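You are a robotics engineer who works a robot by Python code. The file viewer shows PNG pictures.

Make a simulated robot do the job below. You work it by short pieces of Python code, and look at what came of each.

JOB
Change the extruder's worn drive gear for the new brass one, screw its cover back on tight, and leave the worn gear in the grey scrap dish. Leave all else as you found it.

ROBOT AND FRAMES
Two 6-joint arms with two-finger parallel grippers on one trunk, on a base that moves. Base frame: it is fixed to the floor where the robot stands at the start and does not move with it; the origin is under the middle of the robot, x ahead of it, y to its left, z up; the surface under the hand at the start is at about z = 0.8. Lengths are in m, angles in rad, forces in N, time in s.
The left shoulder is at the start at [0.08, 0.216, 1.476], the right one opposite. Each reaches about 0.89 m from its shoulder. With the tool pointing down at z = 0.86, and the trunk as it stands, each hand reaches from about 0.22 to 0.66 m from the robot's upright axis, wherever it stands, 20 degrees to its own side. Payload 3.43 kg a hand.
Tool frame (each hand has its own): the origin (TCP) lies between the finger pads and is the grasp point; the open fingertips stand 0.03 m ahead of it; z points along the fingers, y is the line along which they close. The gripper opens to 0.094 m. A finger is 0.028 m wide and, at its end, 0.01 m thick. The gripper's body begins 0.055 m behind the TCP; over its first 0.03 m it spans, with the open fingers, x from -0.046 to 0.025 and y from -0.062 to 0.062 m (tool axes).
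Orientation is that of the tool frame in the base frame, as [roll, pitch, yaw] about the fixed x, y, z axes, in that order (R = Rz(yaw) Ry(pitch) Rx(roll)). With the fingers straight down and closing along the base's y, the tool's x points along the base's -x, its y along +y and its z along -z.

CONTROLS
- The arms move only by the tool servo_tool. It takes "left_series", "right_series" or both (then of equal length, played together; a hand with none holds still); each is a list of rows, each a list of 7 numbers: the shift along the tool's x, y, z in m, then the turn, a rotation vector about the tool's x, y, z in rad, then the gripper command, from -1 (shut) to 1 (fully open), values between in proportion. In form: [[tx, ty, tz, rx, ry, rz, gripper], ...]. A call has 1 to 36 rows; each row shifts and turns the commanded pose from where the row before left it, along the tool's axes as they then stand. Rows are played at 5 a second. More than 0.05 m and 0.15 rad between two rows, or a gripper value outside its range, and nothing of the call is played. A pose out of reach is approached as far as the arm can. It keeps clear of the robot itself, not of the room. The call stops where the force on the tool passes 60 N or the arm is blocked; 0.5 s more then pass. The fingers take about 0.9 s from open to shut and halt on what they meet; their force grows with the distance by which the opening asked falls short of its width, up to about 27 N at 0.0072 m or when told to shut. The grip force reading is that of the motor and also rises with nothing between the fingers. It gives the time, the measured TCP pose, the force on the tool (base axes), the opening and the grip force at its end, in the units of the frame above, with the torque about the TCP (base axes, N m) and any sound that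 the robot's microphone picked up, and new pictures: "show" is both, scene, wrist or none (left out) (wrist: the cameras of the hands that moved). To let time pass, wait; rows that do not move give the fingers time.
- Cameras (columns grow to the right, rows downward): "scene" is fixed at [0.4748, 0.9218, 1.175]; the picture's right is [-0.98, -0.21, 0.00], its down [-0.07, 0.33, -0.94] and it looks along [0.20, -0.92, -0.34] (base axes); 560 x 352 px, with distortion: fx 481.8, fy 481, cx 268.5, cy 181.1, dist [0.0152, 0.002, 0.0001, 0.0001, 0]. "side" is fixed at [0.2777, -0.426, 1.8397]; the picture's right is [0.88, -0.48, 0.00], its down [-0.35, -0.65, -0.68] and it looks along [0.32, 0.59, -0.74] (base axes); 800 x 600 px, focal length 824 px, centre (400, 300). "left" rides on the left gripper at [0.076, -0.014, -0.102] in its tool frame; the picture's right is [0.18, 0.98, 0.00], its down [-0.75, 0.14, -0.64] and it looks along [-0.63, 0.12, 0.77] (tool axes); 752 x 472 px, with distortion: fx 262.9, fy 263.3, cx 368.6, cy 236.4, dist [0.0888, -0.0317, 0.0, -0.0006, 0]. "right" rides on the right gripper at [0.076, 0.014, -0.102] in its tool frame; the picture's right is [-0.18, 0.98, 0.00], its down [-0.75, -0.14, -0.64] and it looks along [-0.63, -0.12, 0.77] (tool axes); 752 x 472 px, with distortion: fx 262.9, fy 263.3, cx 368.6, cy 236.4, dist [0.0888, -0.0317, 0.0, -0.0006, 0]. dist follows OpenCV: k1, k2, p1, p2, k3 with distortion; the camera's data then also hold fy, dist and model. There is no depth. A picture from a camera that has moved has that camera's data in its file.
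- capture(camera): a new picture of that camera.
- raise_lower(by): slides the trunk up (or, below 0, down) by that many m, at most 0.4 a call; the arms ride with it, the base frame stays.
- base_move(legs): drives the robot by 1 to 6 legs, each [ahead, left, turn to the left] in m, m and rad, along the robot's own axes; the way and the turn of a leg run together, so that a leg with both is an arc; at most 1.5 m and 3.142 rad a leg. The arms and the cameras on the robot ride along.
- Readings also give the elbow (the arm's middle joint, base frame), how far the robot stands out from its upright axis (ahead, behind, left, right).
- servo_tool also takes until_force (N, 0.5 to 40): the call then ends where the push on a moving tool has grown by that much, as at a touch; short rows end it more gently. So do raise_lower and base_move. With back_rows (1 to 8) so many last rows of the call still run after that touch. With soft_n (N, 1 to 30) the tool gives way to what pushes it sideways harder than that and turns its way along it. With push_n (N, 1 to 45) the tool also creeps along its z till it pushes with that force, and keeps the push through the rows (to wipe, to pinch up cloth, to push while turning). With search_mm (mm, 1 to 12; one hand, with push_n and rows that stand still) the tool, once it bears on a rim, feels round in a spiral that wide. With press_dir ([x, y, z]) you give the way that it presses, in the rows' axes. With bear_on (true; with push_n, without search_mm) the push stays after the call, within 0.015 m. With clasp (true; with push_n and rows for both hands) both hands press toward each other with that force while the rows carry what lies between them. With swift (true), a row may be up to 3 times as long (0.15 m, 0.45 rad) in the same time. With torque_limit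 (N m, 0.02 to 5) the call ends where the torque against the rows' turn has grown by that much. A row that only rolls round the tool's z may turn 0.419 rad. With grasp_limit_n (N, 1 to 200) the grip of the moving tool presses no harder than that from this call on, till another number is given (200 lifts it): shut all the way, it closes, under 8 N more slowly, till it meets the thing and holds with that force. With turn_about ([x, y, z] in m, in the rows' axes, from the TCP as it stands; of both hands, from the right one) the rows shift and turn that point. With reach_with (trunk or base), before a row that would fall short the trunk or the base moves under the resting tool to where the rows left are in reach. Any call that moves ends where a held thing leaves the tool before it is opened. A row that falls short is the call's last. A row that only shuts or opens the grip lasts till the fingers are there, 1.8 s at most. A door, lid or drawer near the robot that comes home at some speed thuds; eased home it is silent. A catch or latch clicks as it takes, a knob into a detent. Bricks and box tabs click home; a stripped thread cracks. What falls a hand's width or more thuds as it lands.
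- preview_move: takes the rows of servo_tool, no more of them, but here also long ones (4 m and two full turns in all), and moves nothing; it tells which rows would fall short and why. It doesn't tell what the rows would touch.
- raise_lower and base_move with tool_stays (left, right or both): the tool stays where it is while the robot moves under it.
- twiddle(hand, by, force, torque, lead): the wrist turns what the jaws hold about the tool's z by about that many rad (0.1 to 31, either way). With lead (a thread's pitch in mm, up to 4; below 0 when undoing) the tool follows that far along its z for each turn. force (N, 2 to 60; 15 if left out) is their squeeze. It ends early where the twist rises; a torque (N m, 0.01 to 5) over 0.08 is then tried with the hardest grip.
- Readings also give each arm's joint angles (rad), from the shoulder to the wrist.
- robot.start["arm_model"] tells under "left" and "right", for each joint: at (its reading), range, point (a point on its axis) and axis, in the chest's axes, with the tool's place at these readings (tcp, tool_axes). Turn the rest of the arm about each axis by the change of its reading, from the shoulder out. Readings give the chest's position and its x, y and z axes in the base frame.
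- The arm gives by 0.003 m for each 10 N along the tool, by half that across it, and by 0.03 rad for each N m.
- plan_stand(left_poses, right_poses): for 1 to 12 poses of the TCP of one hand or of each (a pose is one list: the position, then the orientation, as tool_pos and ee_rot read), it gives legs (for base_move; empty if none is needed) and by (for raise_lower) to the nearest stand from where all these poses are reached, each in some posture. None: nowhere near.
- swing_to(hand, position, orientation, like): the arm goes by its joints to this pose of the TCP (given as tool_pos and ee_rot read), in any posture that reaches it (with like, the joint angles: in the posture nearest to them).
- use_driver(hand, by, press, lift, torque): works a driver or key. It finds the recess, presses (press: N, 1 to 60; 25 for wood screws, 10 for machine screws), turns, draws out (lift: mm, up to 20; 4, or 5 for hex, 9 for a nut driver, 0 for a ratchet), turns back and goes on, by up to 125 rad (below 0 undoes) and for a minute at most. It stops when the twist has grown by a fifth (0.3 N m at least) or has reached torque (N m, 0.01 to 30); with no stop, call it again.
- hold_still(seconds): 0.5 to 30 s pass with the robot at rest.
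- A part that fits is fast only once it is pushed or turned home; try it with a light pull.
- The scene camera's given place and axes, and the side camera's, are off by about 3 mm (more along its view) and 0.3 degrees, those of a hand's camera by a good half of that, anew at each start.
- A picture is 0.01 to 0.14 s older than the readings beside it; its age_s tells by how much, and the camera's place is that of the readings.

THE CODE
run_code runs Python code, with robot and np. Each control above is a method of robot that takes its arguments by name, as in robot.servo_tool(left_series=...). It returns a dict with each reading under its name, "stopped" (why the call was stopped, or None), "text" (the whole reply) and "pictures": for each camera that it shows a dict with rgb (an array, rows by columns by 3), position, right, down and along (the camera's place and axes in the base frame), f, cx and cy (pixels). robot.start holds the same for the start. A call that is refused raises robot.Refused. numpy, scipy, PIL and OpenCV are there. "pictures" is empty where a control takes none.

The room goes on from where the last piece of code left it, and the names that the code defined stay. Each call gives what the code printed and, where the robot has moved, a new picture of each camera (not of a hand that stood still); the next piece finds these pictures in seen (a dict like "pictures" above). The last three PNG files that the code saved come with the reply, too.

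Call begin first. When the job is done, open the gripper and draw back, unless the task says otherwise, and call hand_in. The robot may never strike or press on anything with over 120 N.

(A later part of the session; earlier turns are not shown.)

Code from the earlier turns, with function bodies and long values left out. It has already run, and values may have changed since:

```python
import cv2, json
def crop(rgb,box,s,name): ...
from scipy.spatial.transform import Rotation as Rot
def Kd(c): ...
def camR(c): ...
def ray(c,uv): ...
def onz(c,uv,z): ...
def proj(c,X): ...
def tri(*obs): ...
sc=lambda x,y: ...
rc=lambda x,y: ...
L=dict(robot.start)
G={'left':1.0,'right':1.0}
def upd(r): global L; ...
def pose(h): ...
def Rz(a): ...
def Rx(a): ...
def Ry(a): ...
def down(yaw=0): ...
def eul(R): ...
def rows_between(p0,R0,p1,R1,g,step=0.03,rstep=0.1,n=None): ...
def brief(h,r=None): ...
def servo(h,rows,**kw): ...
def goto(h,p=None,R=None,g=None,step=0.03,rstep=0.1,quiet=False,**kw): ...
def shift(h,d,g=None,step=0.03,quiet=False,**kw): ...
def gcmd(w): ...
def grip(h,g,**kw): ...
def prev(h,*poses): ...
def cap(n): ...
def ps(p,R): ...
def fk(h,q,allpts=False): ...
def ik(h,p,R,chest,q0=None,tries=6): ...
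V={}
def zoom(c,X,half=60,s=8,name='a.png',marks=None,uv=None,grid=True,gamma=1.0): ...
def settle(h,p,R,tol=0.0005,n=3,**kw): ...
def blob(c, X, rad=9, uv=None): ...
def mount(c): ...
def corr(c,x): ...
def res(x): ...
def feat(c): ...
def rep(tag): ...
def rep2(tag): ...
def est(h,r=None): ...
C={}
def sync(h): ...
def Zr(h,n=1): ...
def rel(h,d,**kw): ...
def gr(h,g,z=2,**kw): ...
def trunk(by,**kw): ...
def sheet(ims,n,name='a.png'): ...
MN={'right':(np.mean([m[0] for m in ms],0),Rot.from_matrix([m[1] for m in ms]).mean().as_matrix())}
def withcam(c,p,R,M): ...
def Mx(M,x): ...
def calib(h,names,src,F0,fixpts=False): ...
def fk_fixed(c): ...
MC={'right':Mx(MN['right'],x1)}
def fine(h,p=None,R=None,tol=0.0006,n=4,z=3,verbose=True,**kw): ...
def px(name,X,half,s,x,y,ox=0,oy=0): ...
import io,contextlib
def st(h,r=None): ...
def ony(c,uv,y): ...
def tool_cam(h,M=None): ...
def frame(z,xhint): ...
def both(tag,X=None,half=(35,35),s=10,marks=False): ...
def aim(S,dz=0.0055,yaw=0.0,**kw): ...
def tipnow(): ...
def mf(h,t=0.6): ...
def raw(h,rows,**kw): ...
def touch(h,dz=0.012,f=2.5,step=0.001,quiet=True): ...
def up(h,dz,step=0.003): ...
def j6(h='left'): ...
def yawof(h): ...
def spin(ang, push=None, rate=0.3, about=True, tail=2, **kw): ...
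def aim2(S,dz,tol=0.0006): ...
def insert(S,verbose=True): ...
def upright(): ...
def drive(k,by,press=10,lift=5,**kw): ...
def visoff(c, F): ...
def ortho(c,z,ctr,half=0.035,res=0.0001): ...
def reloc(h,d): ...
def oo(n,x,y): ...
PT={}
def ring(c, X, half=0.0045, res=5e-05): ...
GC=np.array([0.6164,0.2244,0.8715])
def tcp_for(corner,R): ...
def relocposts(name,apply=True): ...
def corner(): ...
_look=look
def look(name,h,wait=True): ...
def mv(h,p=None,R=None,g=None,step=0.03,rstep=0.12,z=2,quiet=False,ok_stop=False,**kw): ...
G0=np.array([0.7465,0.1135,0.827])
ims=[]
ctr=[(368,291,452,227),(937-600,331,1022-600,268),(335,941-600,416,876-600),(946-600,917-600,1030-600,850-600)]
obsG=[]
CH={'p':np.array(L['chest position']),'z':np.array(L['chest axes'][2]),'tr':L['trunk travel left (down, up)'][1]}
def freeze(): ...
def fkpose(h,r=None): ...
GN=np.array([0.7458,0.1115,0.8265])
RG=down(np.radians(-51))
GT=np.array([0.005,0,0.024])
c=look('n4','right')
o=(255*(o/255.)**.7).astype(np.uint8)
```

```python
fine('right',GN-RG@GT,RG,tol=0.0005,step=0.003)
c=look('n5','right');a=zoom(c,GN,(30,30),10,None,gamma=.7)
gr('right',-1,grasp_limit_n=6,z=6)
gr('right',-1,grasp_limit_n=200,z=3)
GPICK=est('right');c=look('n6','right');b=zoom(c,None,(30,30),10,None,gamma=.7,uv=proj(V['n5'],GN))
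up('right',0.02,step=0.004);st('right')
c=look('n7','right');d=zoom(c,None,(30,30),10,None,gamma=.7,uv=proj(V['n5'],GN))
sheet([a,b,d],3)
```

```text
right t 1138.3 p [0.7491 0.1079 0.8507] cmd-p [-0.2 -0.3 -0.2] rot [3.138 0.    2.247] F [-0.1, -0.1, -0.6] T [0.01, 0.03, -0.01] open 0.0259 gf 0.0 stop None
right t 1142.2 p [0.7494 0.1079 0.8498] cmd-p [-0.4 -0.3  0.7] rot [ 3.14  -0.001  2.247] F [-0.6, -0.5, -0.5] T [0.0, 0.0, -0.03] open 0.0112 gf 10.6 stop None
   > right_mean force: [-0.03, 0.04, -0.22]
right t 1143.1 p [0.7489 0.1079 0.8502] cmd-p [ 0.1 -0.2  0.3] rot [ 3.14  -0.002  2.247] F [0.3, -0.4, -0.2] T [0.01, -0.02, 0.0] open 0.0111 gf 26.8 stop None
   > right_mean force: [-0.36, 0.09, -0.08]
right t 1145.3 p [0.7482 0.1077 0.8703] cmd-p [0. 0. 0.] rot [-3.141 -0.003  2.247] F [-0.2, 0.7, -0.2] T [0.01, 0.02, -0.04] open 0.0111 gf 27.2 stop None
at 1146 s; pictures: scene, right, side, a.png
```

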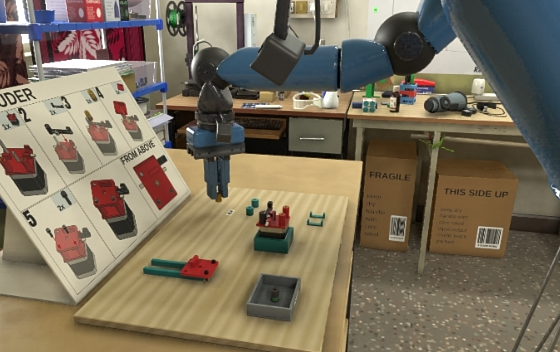

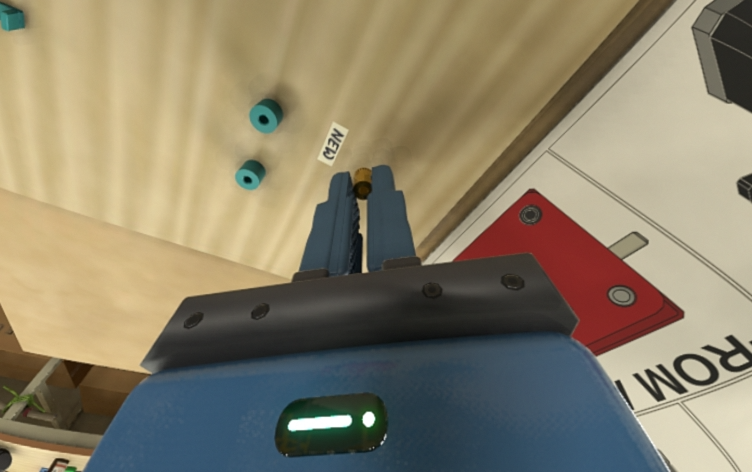

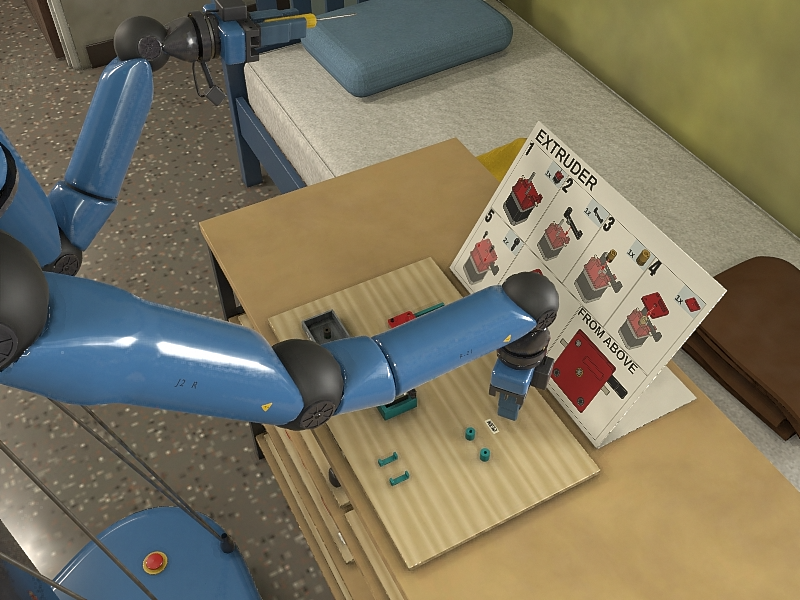

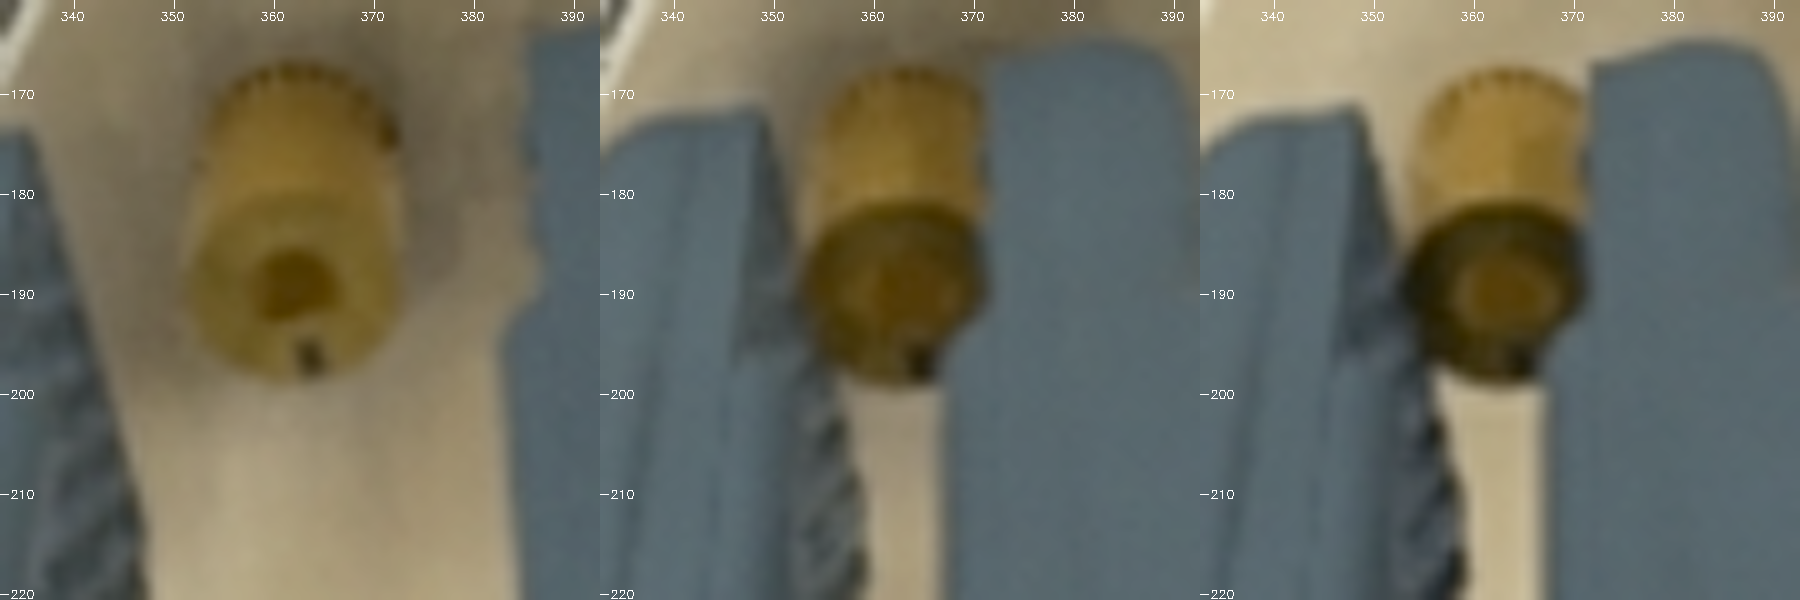

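```python
tc=withcam(V['n7'],np.zeros(3),np.eye(3),MC['right'])
for zt in (0.023,0.024,0.025): print(zt,onz(tc,(363.1,190.0),zt),onz(tc,(363.2,167.2),zt+0.015)-[0.006,0,0])
def circ(ctr,r,n=24,R=np.eye(3)):
    a=np.arange(n)*2*np.pi/n;return np.array(ctr)+(np.c_[np.cos(a),np.sin(a),0*a]*r)@R.T
GT=onz(tc,(363.1,190.0),0.024);GB=GT+[0,0,0.015]
mk=onz(tc,(364.8,196.6),0.024)-GT;print('mark in tool',np.degrees(np.arctan2(mk[1],mk[0])))
zoom(tc,GT+[0,0,0.007],(22,25),18,'a.png',marks=np.r_[circ(GT,0.006),circ(GB,0.006)],gamma=.7)
RI=down(np.radians(-90.5))
mv('right',[0.72,0.13,0.93],RG,quiet=True,step=0.015)
SHAFT=np.array([0.61645,0.2245,0.8712])
fine('right',SHAFT+[0,0,0.016]-RI@GB,RI,step=0.015)
c=look('i0','right');print(ring(c,PT['postL']))
zoom(c,SHAFT+[0,0,0.008],(50,50),9,'b.png',marks=[SHAFT,PT['postL'],PT['pin']],gamma=.7)
```

```text
0.023 [0.0054 0.0004 0.023 ] [0.0052 0.0014 0.038 ]
0.024 [0.0048 0.0003 0.024 ] [0.0047 0.0013 0.039 ]
0.025 [0.0043 0.0001 0.025 ] [0.0043 0.0012 0.04  ]
mark in tool 178.61740875584545
a.png origin 341 159 scale 18
right t 1152.2 p [0.6162 0.22   0.9262] cmd-p [-0.  -0.4 -0. ] rot [ 3.14  -0.003  1.562] F [-0.1, 0.3, -0.2] T [-0.01, -0.01, -0.02] open 0.0111 gf 27.0 stop None
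(array([ 0.    , -0.0015,  0.    ]), np.float64(0.28864233259840033))
b.png origin 314 121 scale 9
at 1153 s; pictures: scene, right, side, a.png, b.png
```

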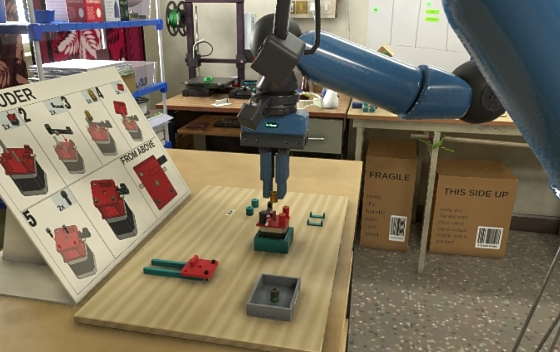

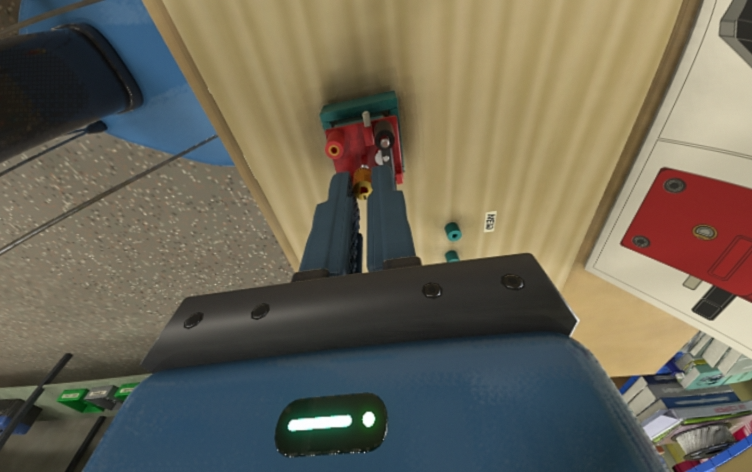

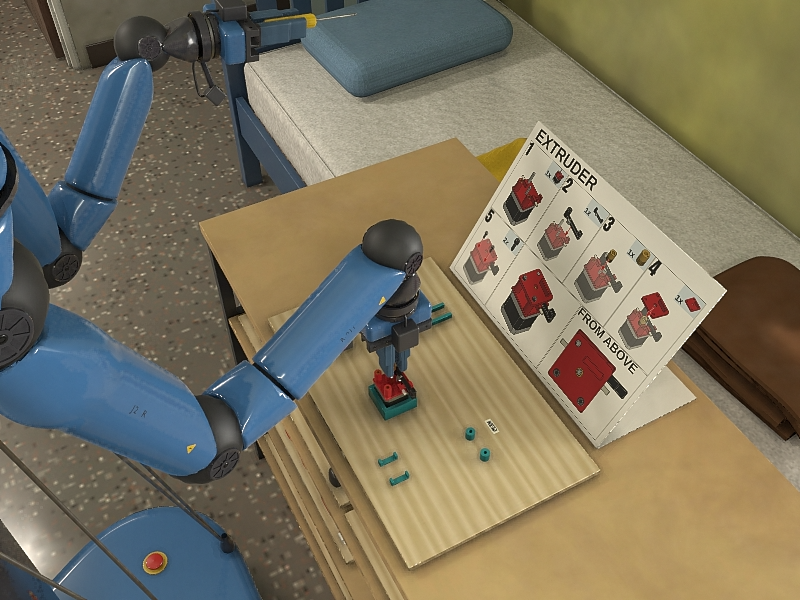

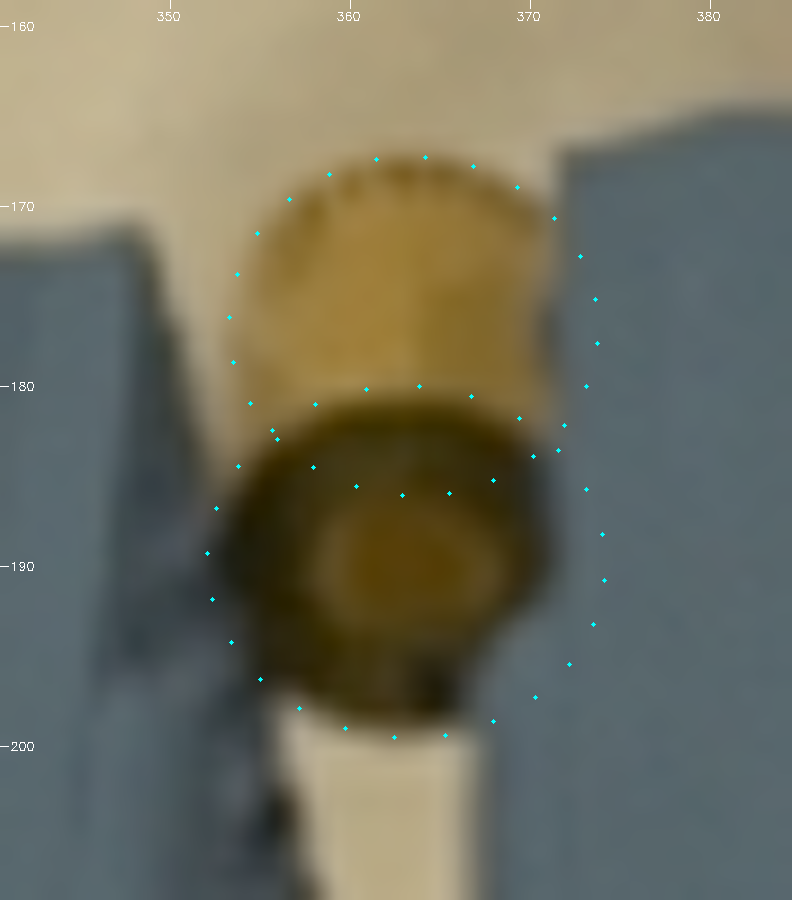

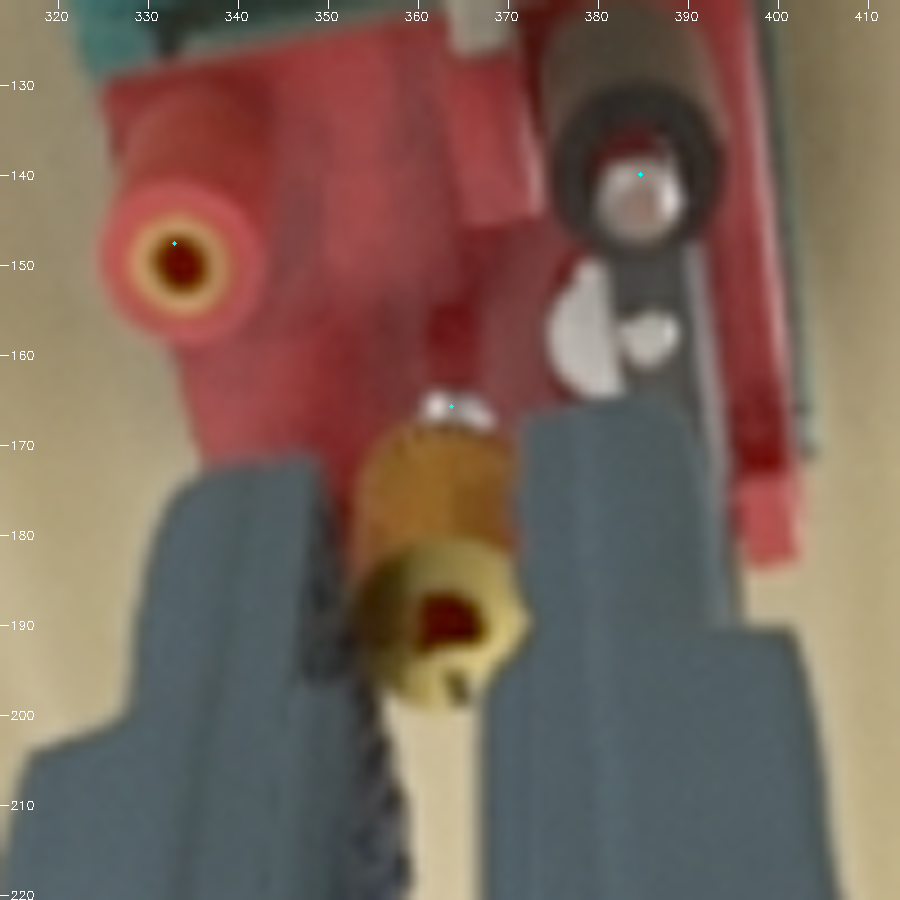

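```python
def gb(): p,R=est('right');return p+R@GB
def vis1(name,X=None):
    c=look(name,'right');d,s=ring(c,PT['postL'] if X is None else X)
    assert s>0.1,s
    reloc('right',d);return d
def servo_xy(target,R,toolpt,tol=0.0003,n=8,name='sv'):
    # nudge until the tool point lies over the target by sight
    for i in range(n):
        d=vis1(name);p,Rr=est('right');e=target-(p+Rr@toolpt)
        print('  err mm',(e*1000).round(2),'fix',(d*1000).round(2))
        if np.abs(e[:2]).max()<tol and abs(e[2])<0.001: break
        e=np.where(np.abs(e)>tol*0.8,e*0.7,0)
        servo('right',[[*map(float,C['right'][1].T@e),0,0,0,float(G['right'])]]+Zr('right',2))
    C['right']=(est('right')[0],C['right'][1])
vis1('i1')
fine('right',SHAFT+[0,0,0.003]-RI@GB,RI,step=0.004)
servo_xy(SHAFT+[0,0,0.0025],RI,GB)
r=touch('right',0.007,f=2.0,step=0.0005);print('gear bottom',gb(),r['stopped'],mf('right'))
d=vis1('i2');print(d,gb(),(gb()-SHAFT)*1000)
a=zoom(V['i2'],SHAFT+[0,0,0.004],(45,45),8,None,gamma=.7)
s_=cap('scene');b=zoom(s_,GC,(36,36),10,None,gamma=.75);sheet([a,b],2)
```

```text
right t 1157.4 p [0.6159 0.22   0.913 ] cmd-p [ 0.2 -0.3  0.2] rot [ 3.14  -0.003  1.563] F [-0.1, 0.6, 0.3] T [0.02, 0.0, 0.0] open 0.0111 gf 27.2 stop None
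  err mm [ 0.31 -0.26 -0.33] fix [0.02 0.18 0.  ]
  err mm [-0.96 -0.59 -0.19] fix [0.23 0.12 0.  ]
  err mm [-0.52  0.27  0.97] fix [-0.92 -0.52  0.  ]
  err mm [-0.27 -0.3  -1.18] fix [0.73 0.52 0.  ]
  err mm [-0.02 -0.22 -0.6 ] fix [-0.18 -0.02  0.  ]
gear bottom [0.6158 0.2244 0.8699] stopped in row 11 (right hand): the force on the tool changed by as much as was asked; the commanded pose now lies on the row's line, as far along as the tool got [1.01 0.03 0.8 ]
[0.0002 0.0002 0.    ] [0.6157 0.2242 0.8705] [-0.7814 -0.2628 -0.7486]
at 1167 s; pictures: scene, right, side, a.png
```

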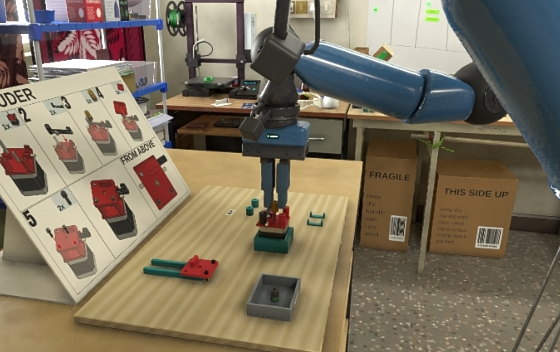

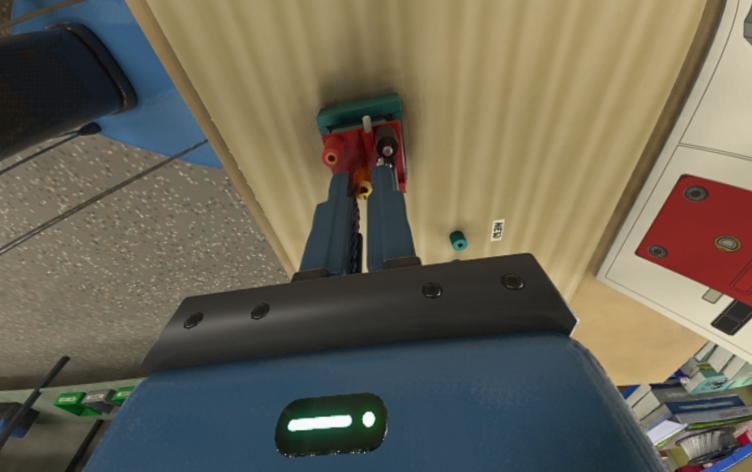

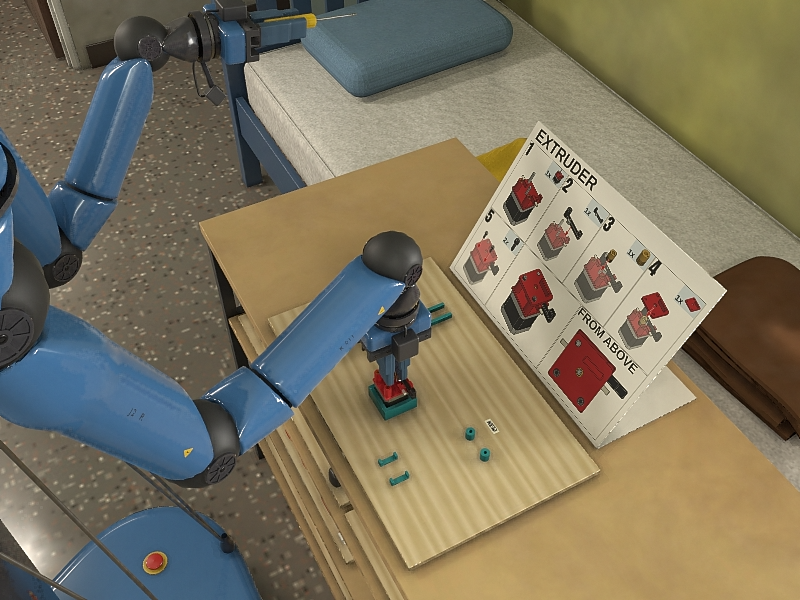

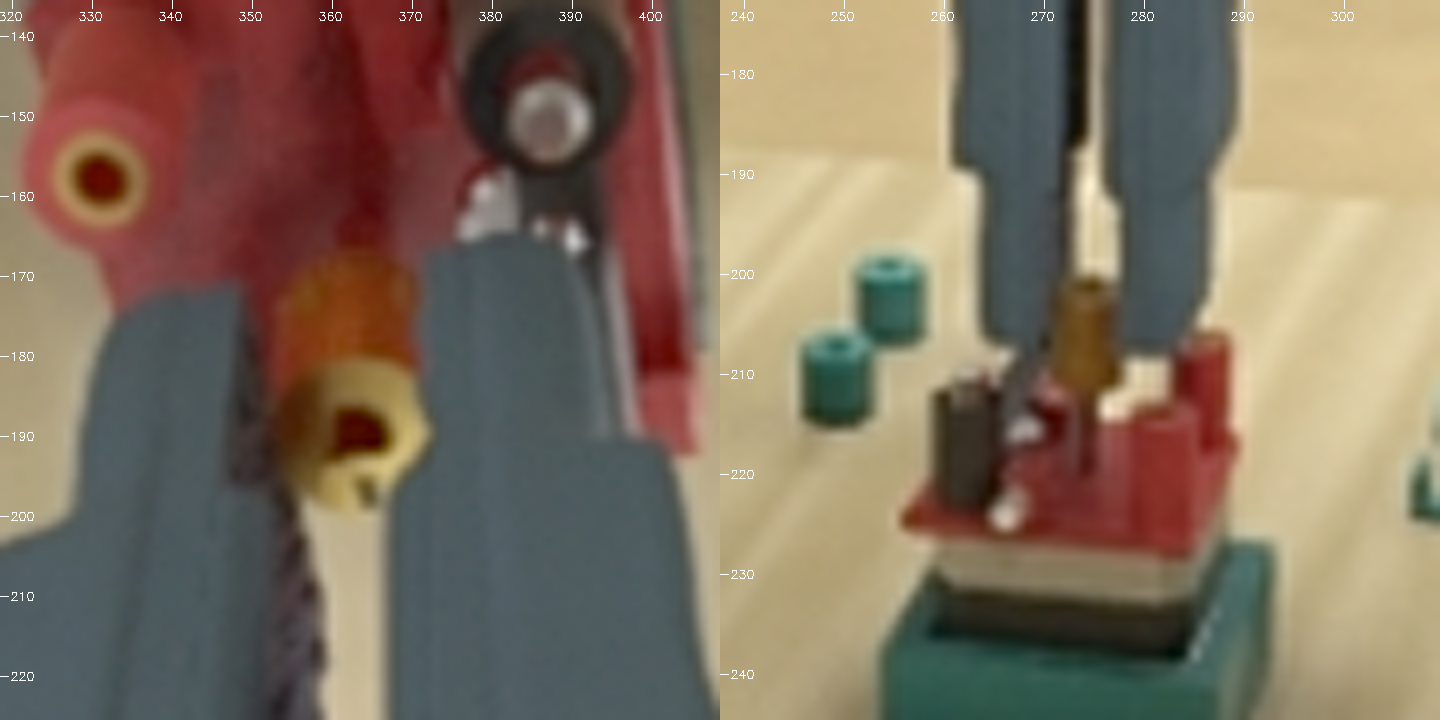

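```python
rel('right',[0.0007,0.0002,0],quiet=True,z=3);d=vis1('i3');print((gb()-SHAFT)*1000,mf('right'))
r=touch('right',0.005,f=2.5,step=0.0004);d=vis1('i4');print((gb()-SHAFT)*1000,r['stopped'],mf('right'),L['right_torque'])
a=zoom(V['i4'],SHAFT+[0,0,0.004],(45,45),8,None,gamma=.7)
s_=cap('scene');b=zoom(s_,GC,(36,36),10,None,gamma=.75);sheet([a,b],2)
```

```text
[-0.7755 -0.0599 -0.7434] [ 0.7  -2.64  1.51]
[-0.7596 -0.3103 -1.3426] stopped in row 3 (right hand): the force on the tool changed by as much as was asked; the commanded pose now lies on the row's line, as far along as the tool got [-0.02  0.01  0.95] [-0.04, 0.01, -0.01]
at 1171 s; pictures: scene, side, a.png
```

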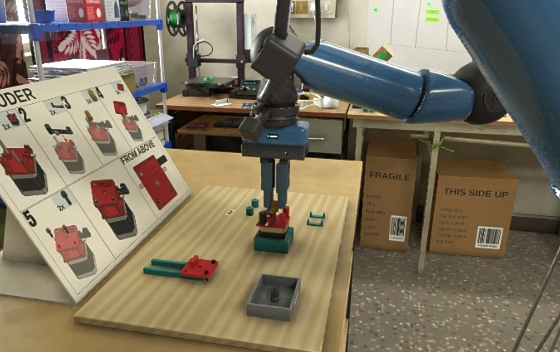

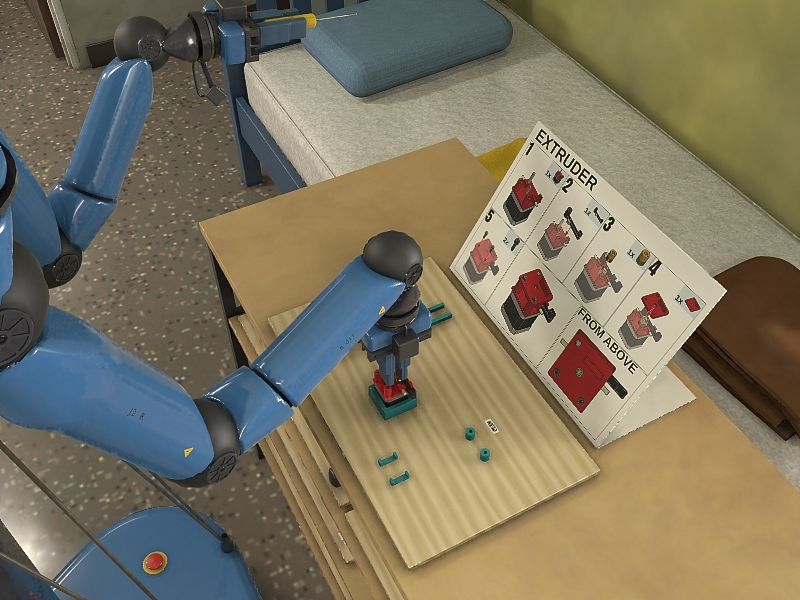

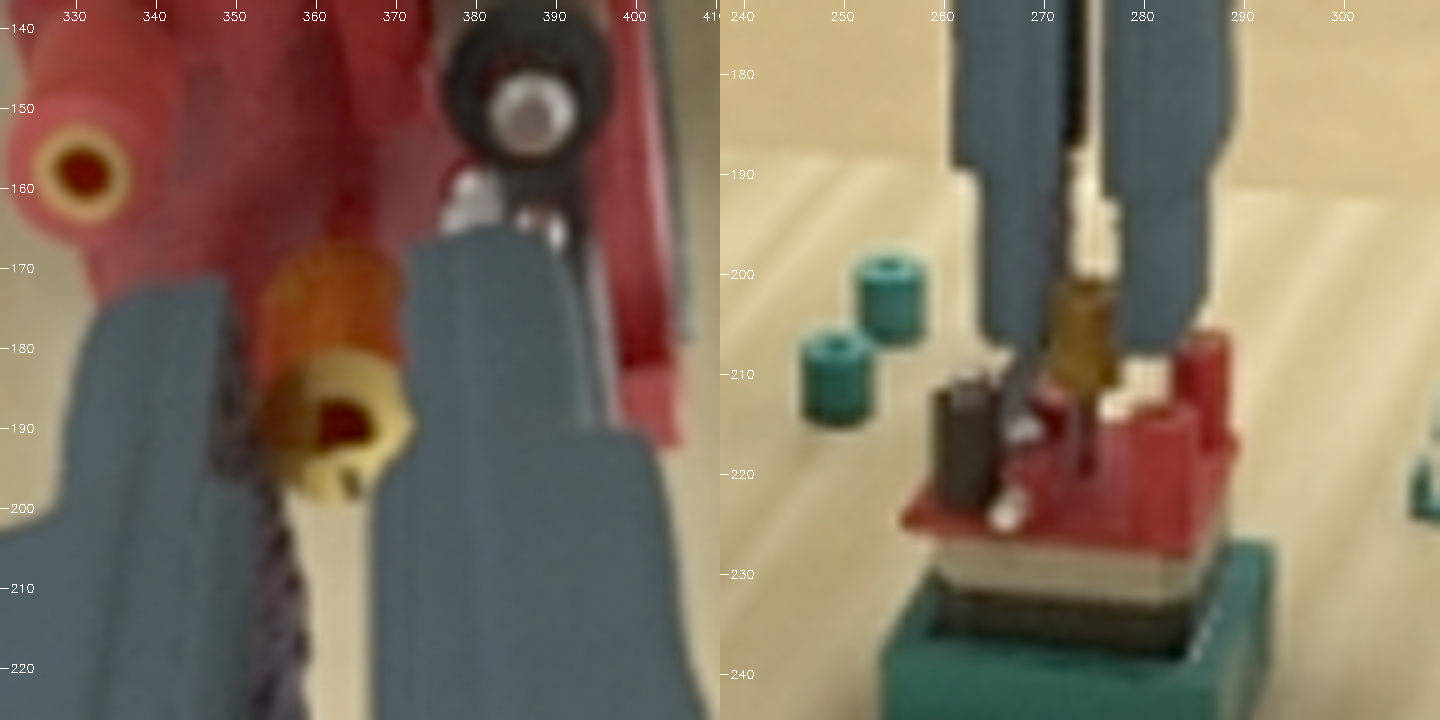

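```python
def attempt(bias=(0,0),R=None,zup=0.0012):
    R=RI if R is None else R
    up('right',0.002,step=0.001)
    mv('right',R=R,quiet=True)
    tgt=SHAFT+[bias[0],bias[1],zup-0.0005]
    with contextlib.redirect_stdout(io.StringIO()): servo_xy(tgt,R,GB,tol=0.00025,n=10)
    e0=(gb()-SHAFT)*1000
    r=touch('right',0.005,f=2.0,step=0.0004);vis1('ia');e=(gb()-SHAFT)*1000
    print('before',e0.round(2),'after',e.round(2),bool(r['stopped']),mf('right'))
    return e
for k in range(4):
    e=attempt()
    if e[2]<-2.8: break
a=zoom(V['ia'],SHAFT+[0,0,0.004],(45,45),8,None,gamma=.7)
s_=cap('scene');b=zoom(s_,GC,(36,36),10,None,gamma=.75);sheet([a,b],2)
```

```text
before [ 0.01 -0.02  0.9 ] after [ 0.19 -0.43 -0.62] True [-0.28 -0.03  0.13]
before [0.55 0.87 0.59] after [-0.97 -0.02 -0.77] True [ 1.5  -0.78  1.04]
before [-0.07 -0.36 -0.08] after [-0.24 -0.35 -1.24] True [-0.4  -0.63  1.19]
before [-0.19  0.17  0.64] after [ 0.23  0.34 -0.31] True [-0.91 -0.46  0.64]
at 1218 s; pictures: scene, side, a.png
```

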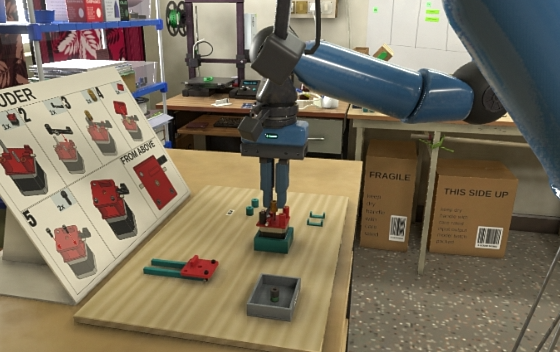

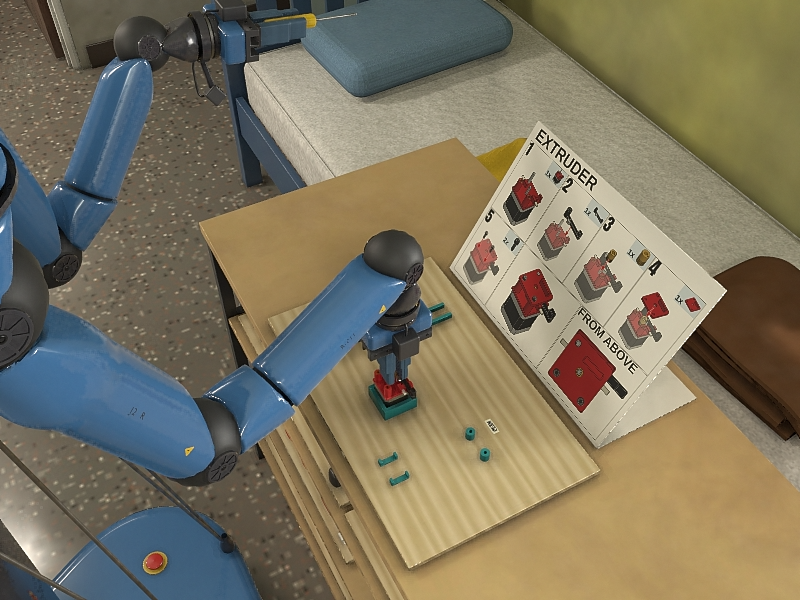

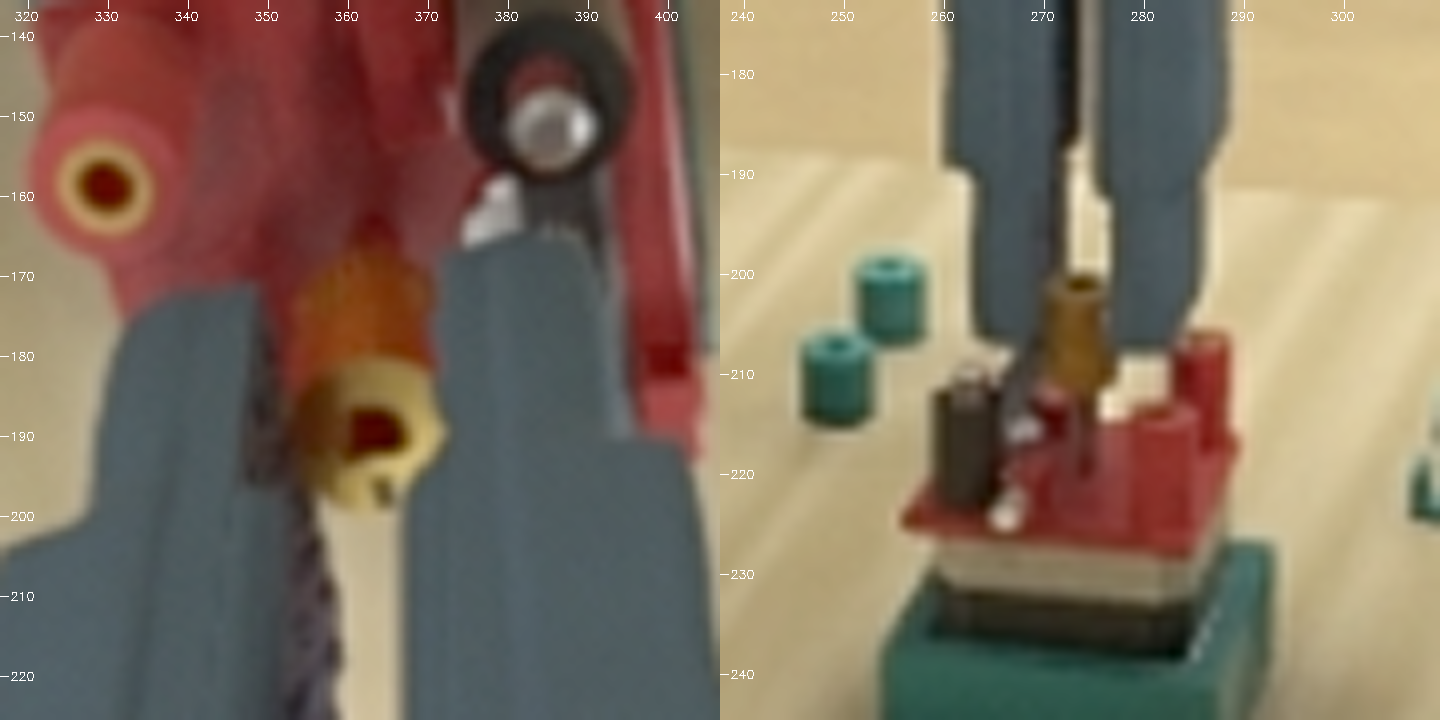

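```python
e=attempt((-0.00055,-0.00055))
for k in range(3):
    if e[2]<-2.8: break
    r=touch('right',0.003,f=4,step=0.0003);vis1('ia');e=(gb()-SHAFT)*1000;print(e.round(2),bool(r['stopped']),mf('right'),L['right_torque'])
a=zoom(V['ia'],SHAFT+[0,0,0.004],(45,45),8,None,gamma=.7)
s_=cap('scene');b=zoom(s_,GC,(36,36),10,None,gamma=.75);sheet([a,b],2)
```

```text
before [-0.75 -1.07 -0.31] after [ 0.  -0.7 -1.2] True [-1.19  0.42  0.43]
[-0.57 -1.02 -4.78] False [-0.6   0.51 -0.2 ] [0.03, -0.03, -0.04]
at 1238 s; pictures: scene, right, side, a.png
```

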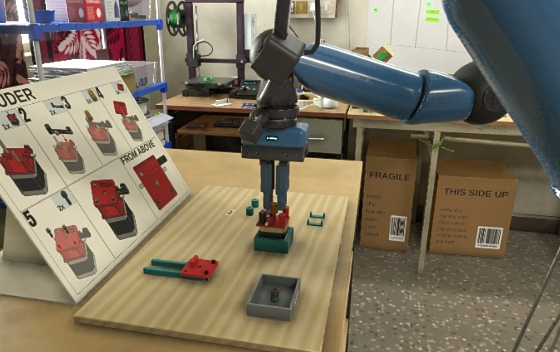

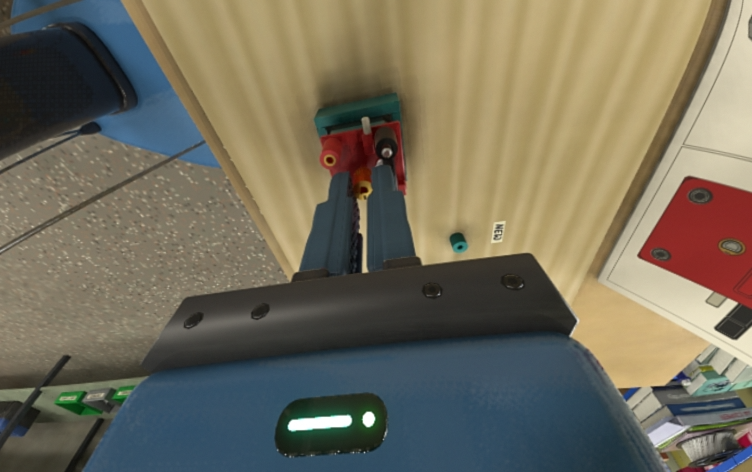

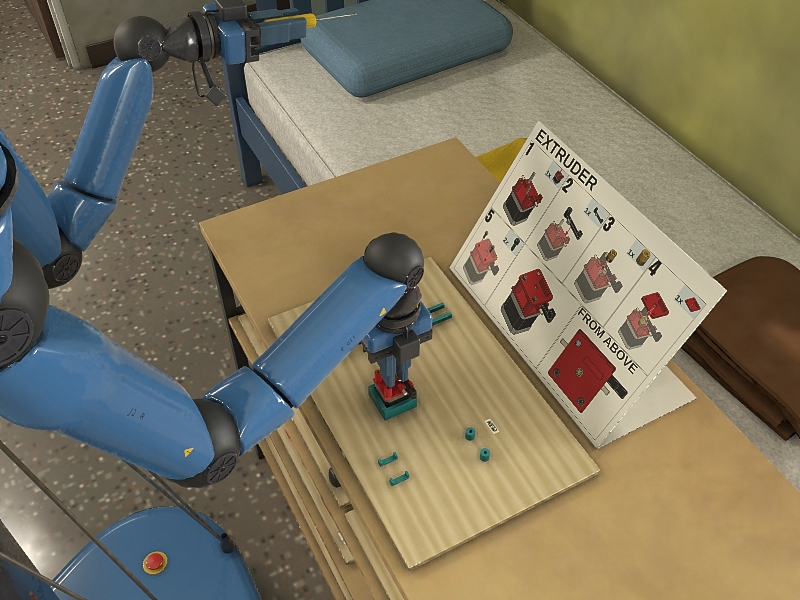

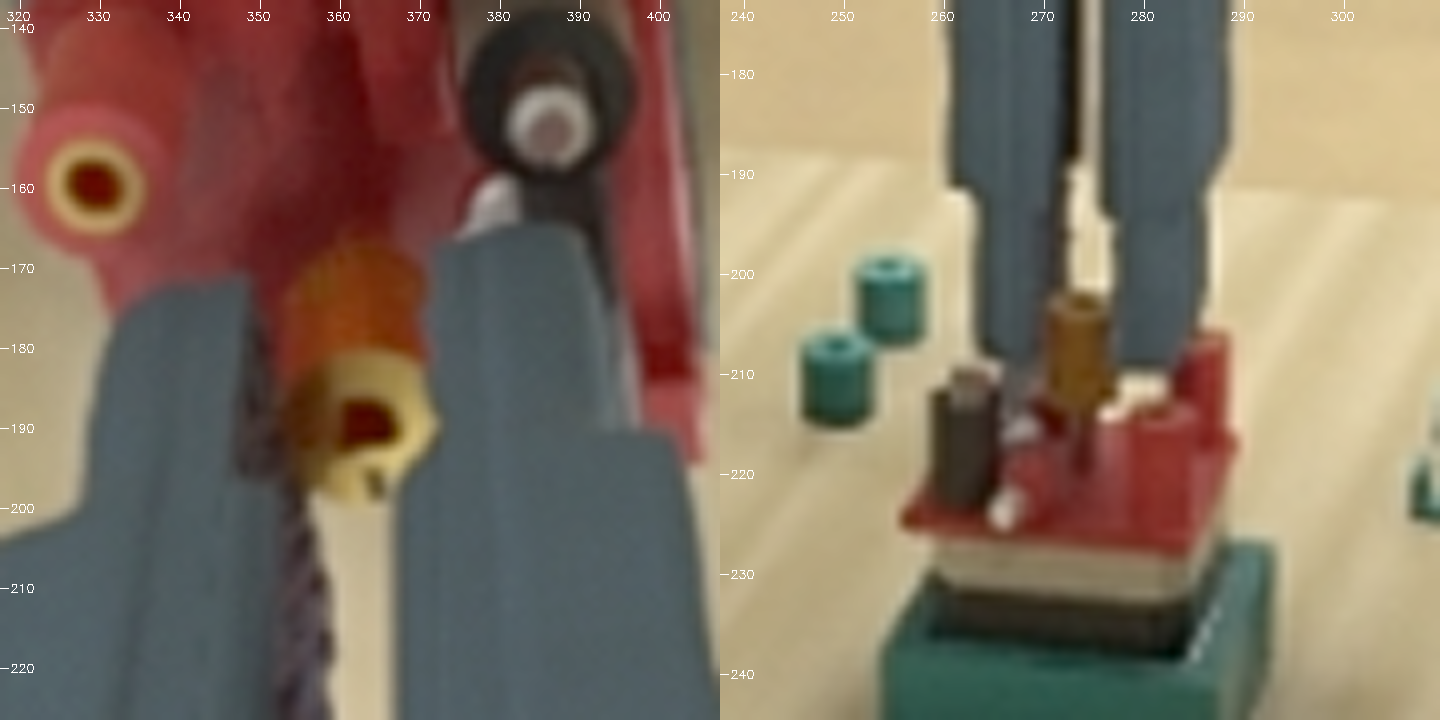

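```python
r=touch('right',0.005,f=3,step=0.0004);print((gb()-SHAFT)*1000,bool(r['stopped']),mf('right'))
rel('right',[0,0,0.0006],quiet=True)
r=gr('right',gcmd(0.02),z=5)
up('right',0.012,step=0.003)
gr('right',gcmd(0.06),z=3)
c=look('j1','right');a=zoom(c,SHAFT,(45,45),8,None,gamma=.7)
s_=cap('scene');b=zoom(s_,GC,(36,36),10,None,gamma=.75);sheet([a,b],2)
```

```text
[-0.3225 -1.245  -6.3177] True [-0.11 -0.06  0.68]
right t 1243.5 p [0.6164 0.2185 0.9051] cmd-p [-0.5 -0.1 -0.6] rot [ 3.141 -0.002  1.562] F [0.0, 0.8, 0.0] T [0.03, 0.01, -0.04] open 0.02 gf 0.0 stop None
   > right_mean force: [0.07, 0.17, 0.07]
right t 1246.6 p [0.6163 0.2185 0.9173] cmd-p [-0.6 -0.2 -0.3] rot [-3.141 -0.002  1.562] F [0.4, 0.9, 0.1] T [0.02, 0.05, 0.0] open 0.0599 gf 0.1 stop None
   > right_mean force: [0.14, 0.21, 0.27]
at 1247 s; pictures: scene, right, side, a.png
```

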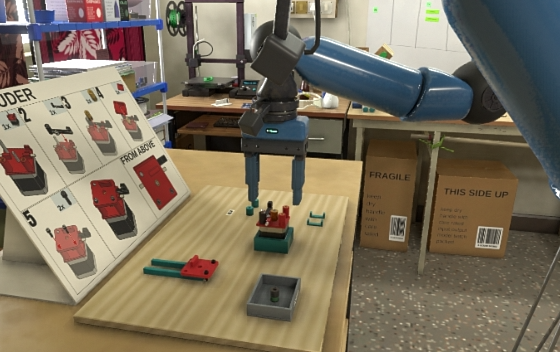

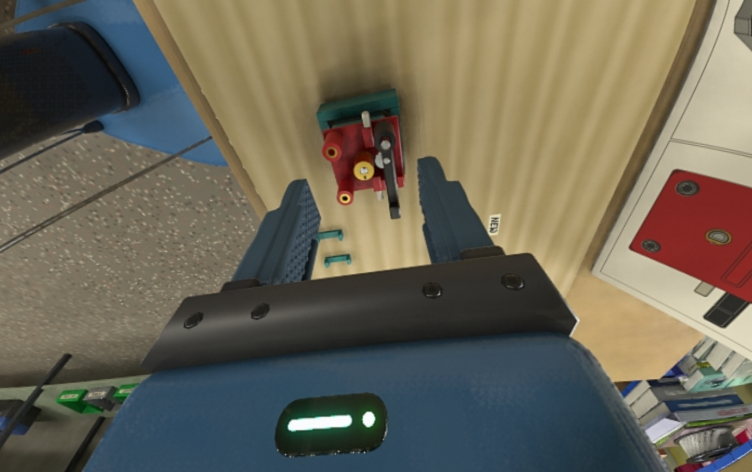

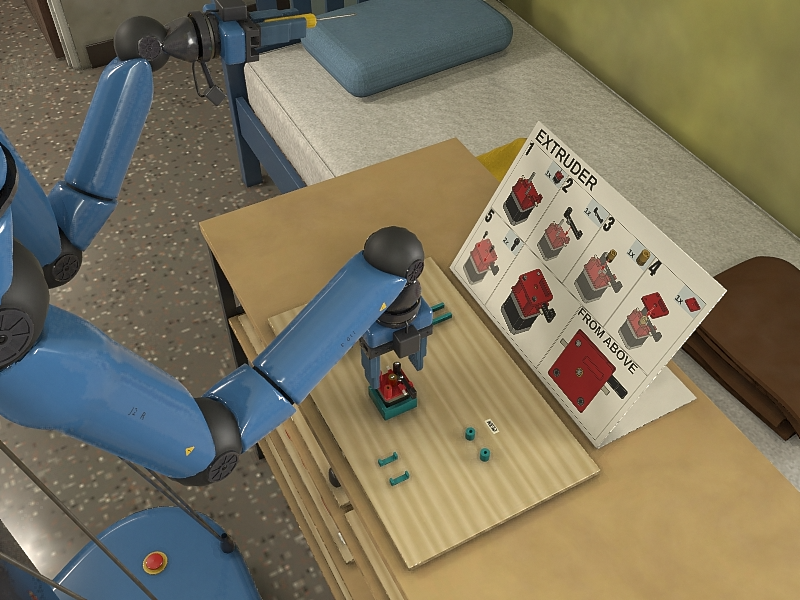

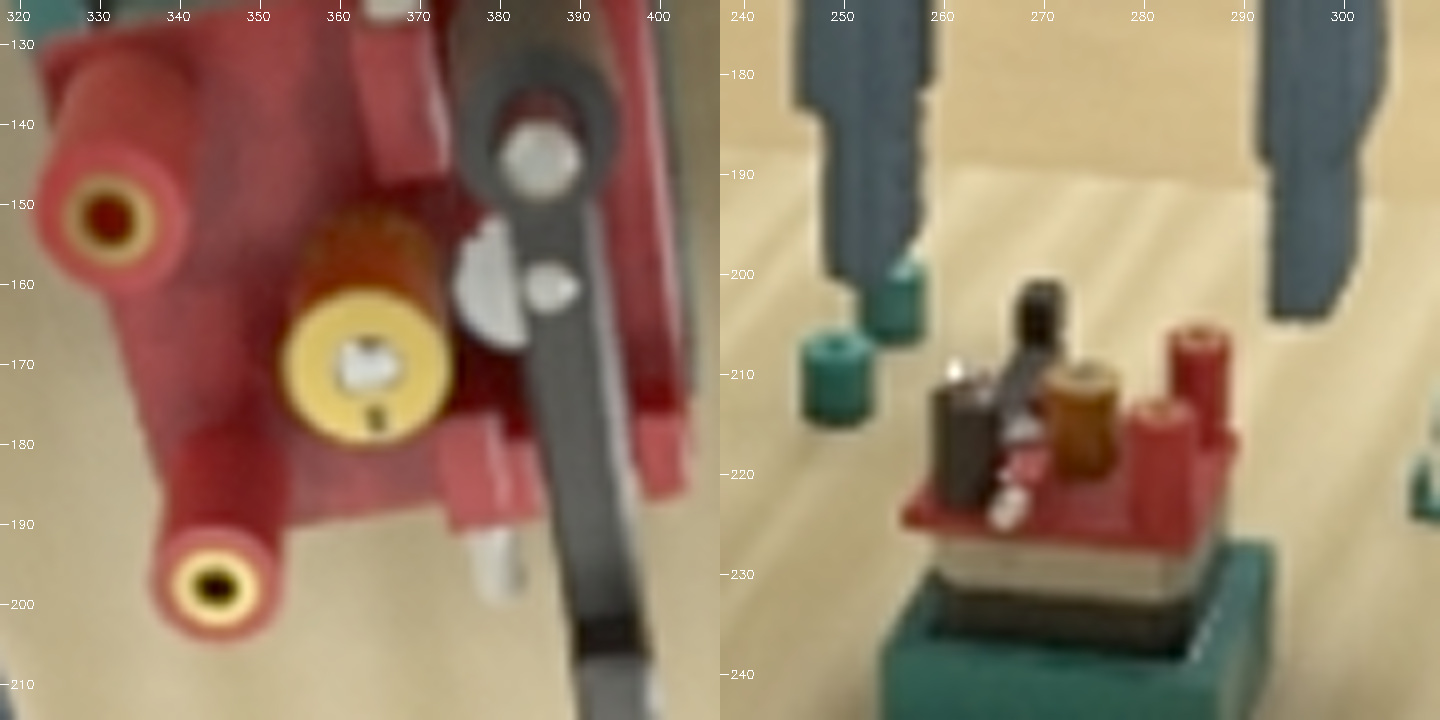

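```python
RD=down(-np.pi/4)
fine('right',SHAFT+[0,0,0.045],RD)
relocposts('j2')
gr('right',-1,z=5)
fine('right',SHAFT+[0,0,0.037],RD)
r=touch('right',0.012,f=6,step=0.0006);print('tips z',est('right')[0]-[0,0,0.03],r['stopped'],mf('right'))
up('right',0.015,step=0.004)
gr('right',gcmd(0.06),z=3)
mv('right',[0.6164,0.214,0.92],down(-np.pi/2),quiet=True)
d=relocposts('j3',False);c=V['j3'];c['position']=c['position']-d
o1=V['o1'];sheet([zoom(o1,SHAFT,(45,45),8,None,gamma=.7),zoom(c,SHAFT,(45,45),8,None,gamma=.7)],2)
```

```text
right t 1249.9 p [0.6169 0.2249 0.9162] cmd-p [-0.5 -0.4 -0. ] rot [-3.139 -0.001  2.352] F [0.1, -0.2, 0.2] T [0.03, 0.02, -0.02] open 0.0599 gf 0.1 stop None
rings [([-1.08, -0.43], 0.27), ([-1.22, -0.18], 0.21)]
right t 1252.6 p [0.6174 0.2259 0.9162] cmd-p [ 0.2 -1.1 -0. ] rot [-3.137 -0.002  2.354] F [-0.6, 0.0, -0.6] T [0.02, 0.02, -0.03] open 0.0001 gf 20.7 stop None
   > right_mean force: [-0.12, 0.03, -0.15]
right t 1254.4 p [0.6167 0.2247 0.9082] cmd-p [-0.2 -0.2  0. ] rot [-3.138 -0.002  2.354] F [0.3, -0.1, -0.3] T [0.05, 0.02, 0.02] open 0.0001 gf 20.4 stop None
tips z [0.616  0.2245 0.8727] stopped in row 14 (right hand): the force on the tool changed by as much as was asked; the commanded pose now lies on the row's line, as far along as the tool got [ 0.29 -0.74  0.98]
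right t 1261.3 p [0.6167 0.2247 0.9169] cmd-p [0.3 0.1 0.6] rot [-3.136 -0.003  2.352] F [-0.2, -0.8, 0.5] T [0.03, 0.0, 0.02] open 0.06 gf 0.1 stop None
   > right_mean force: [0.04, 0.08, -0.19]
rings [([1.32, -0.62], 0.28), ([1.13, -0.43], 0.35)]
at 1264 s; pictures: scene, right, side, a.png
```

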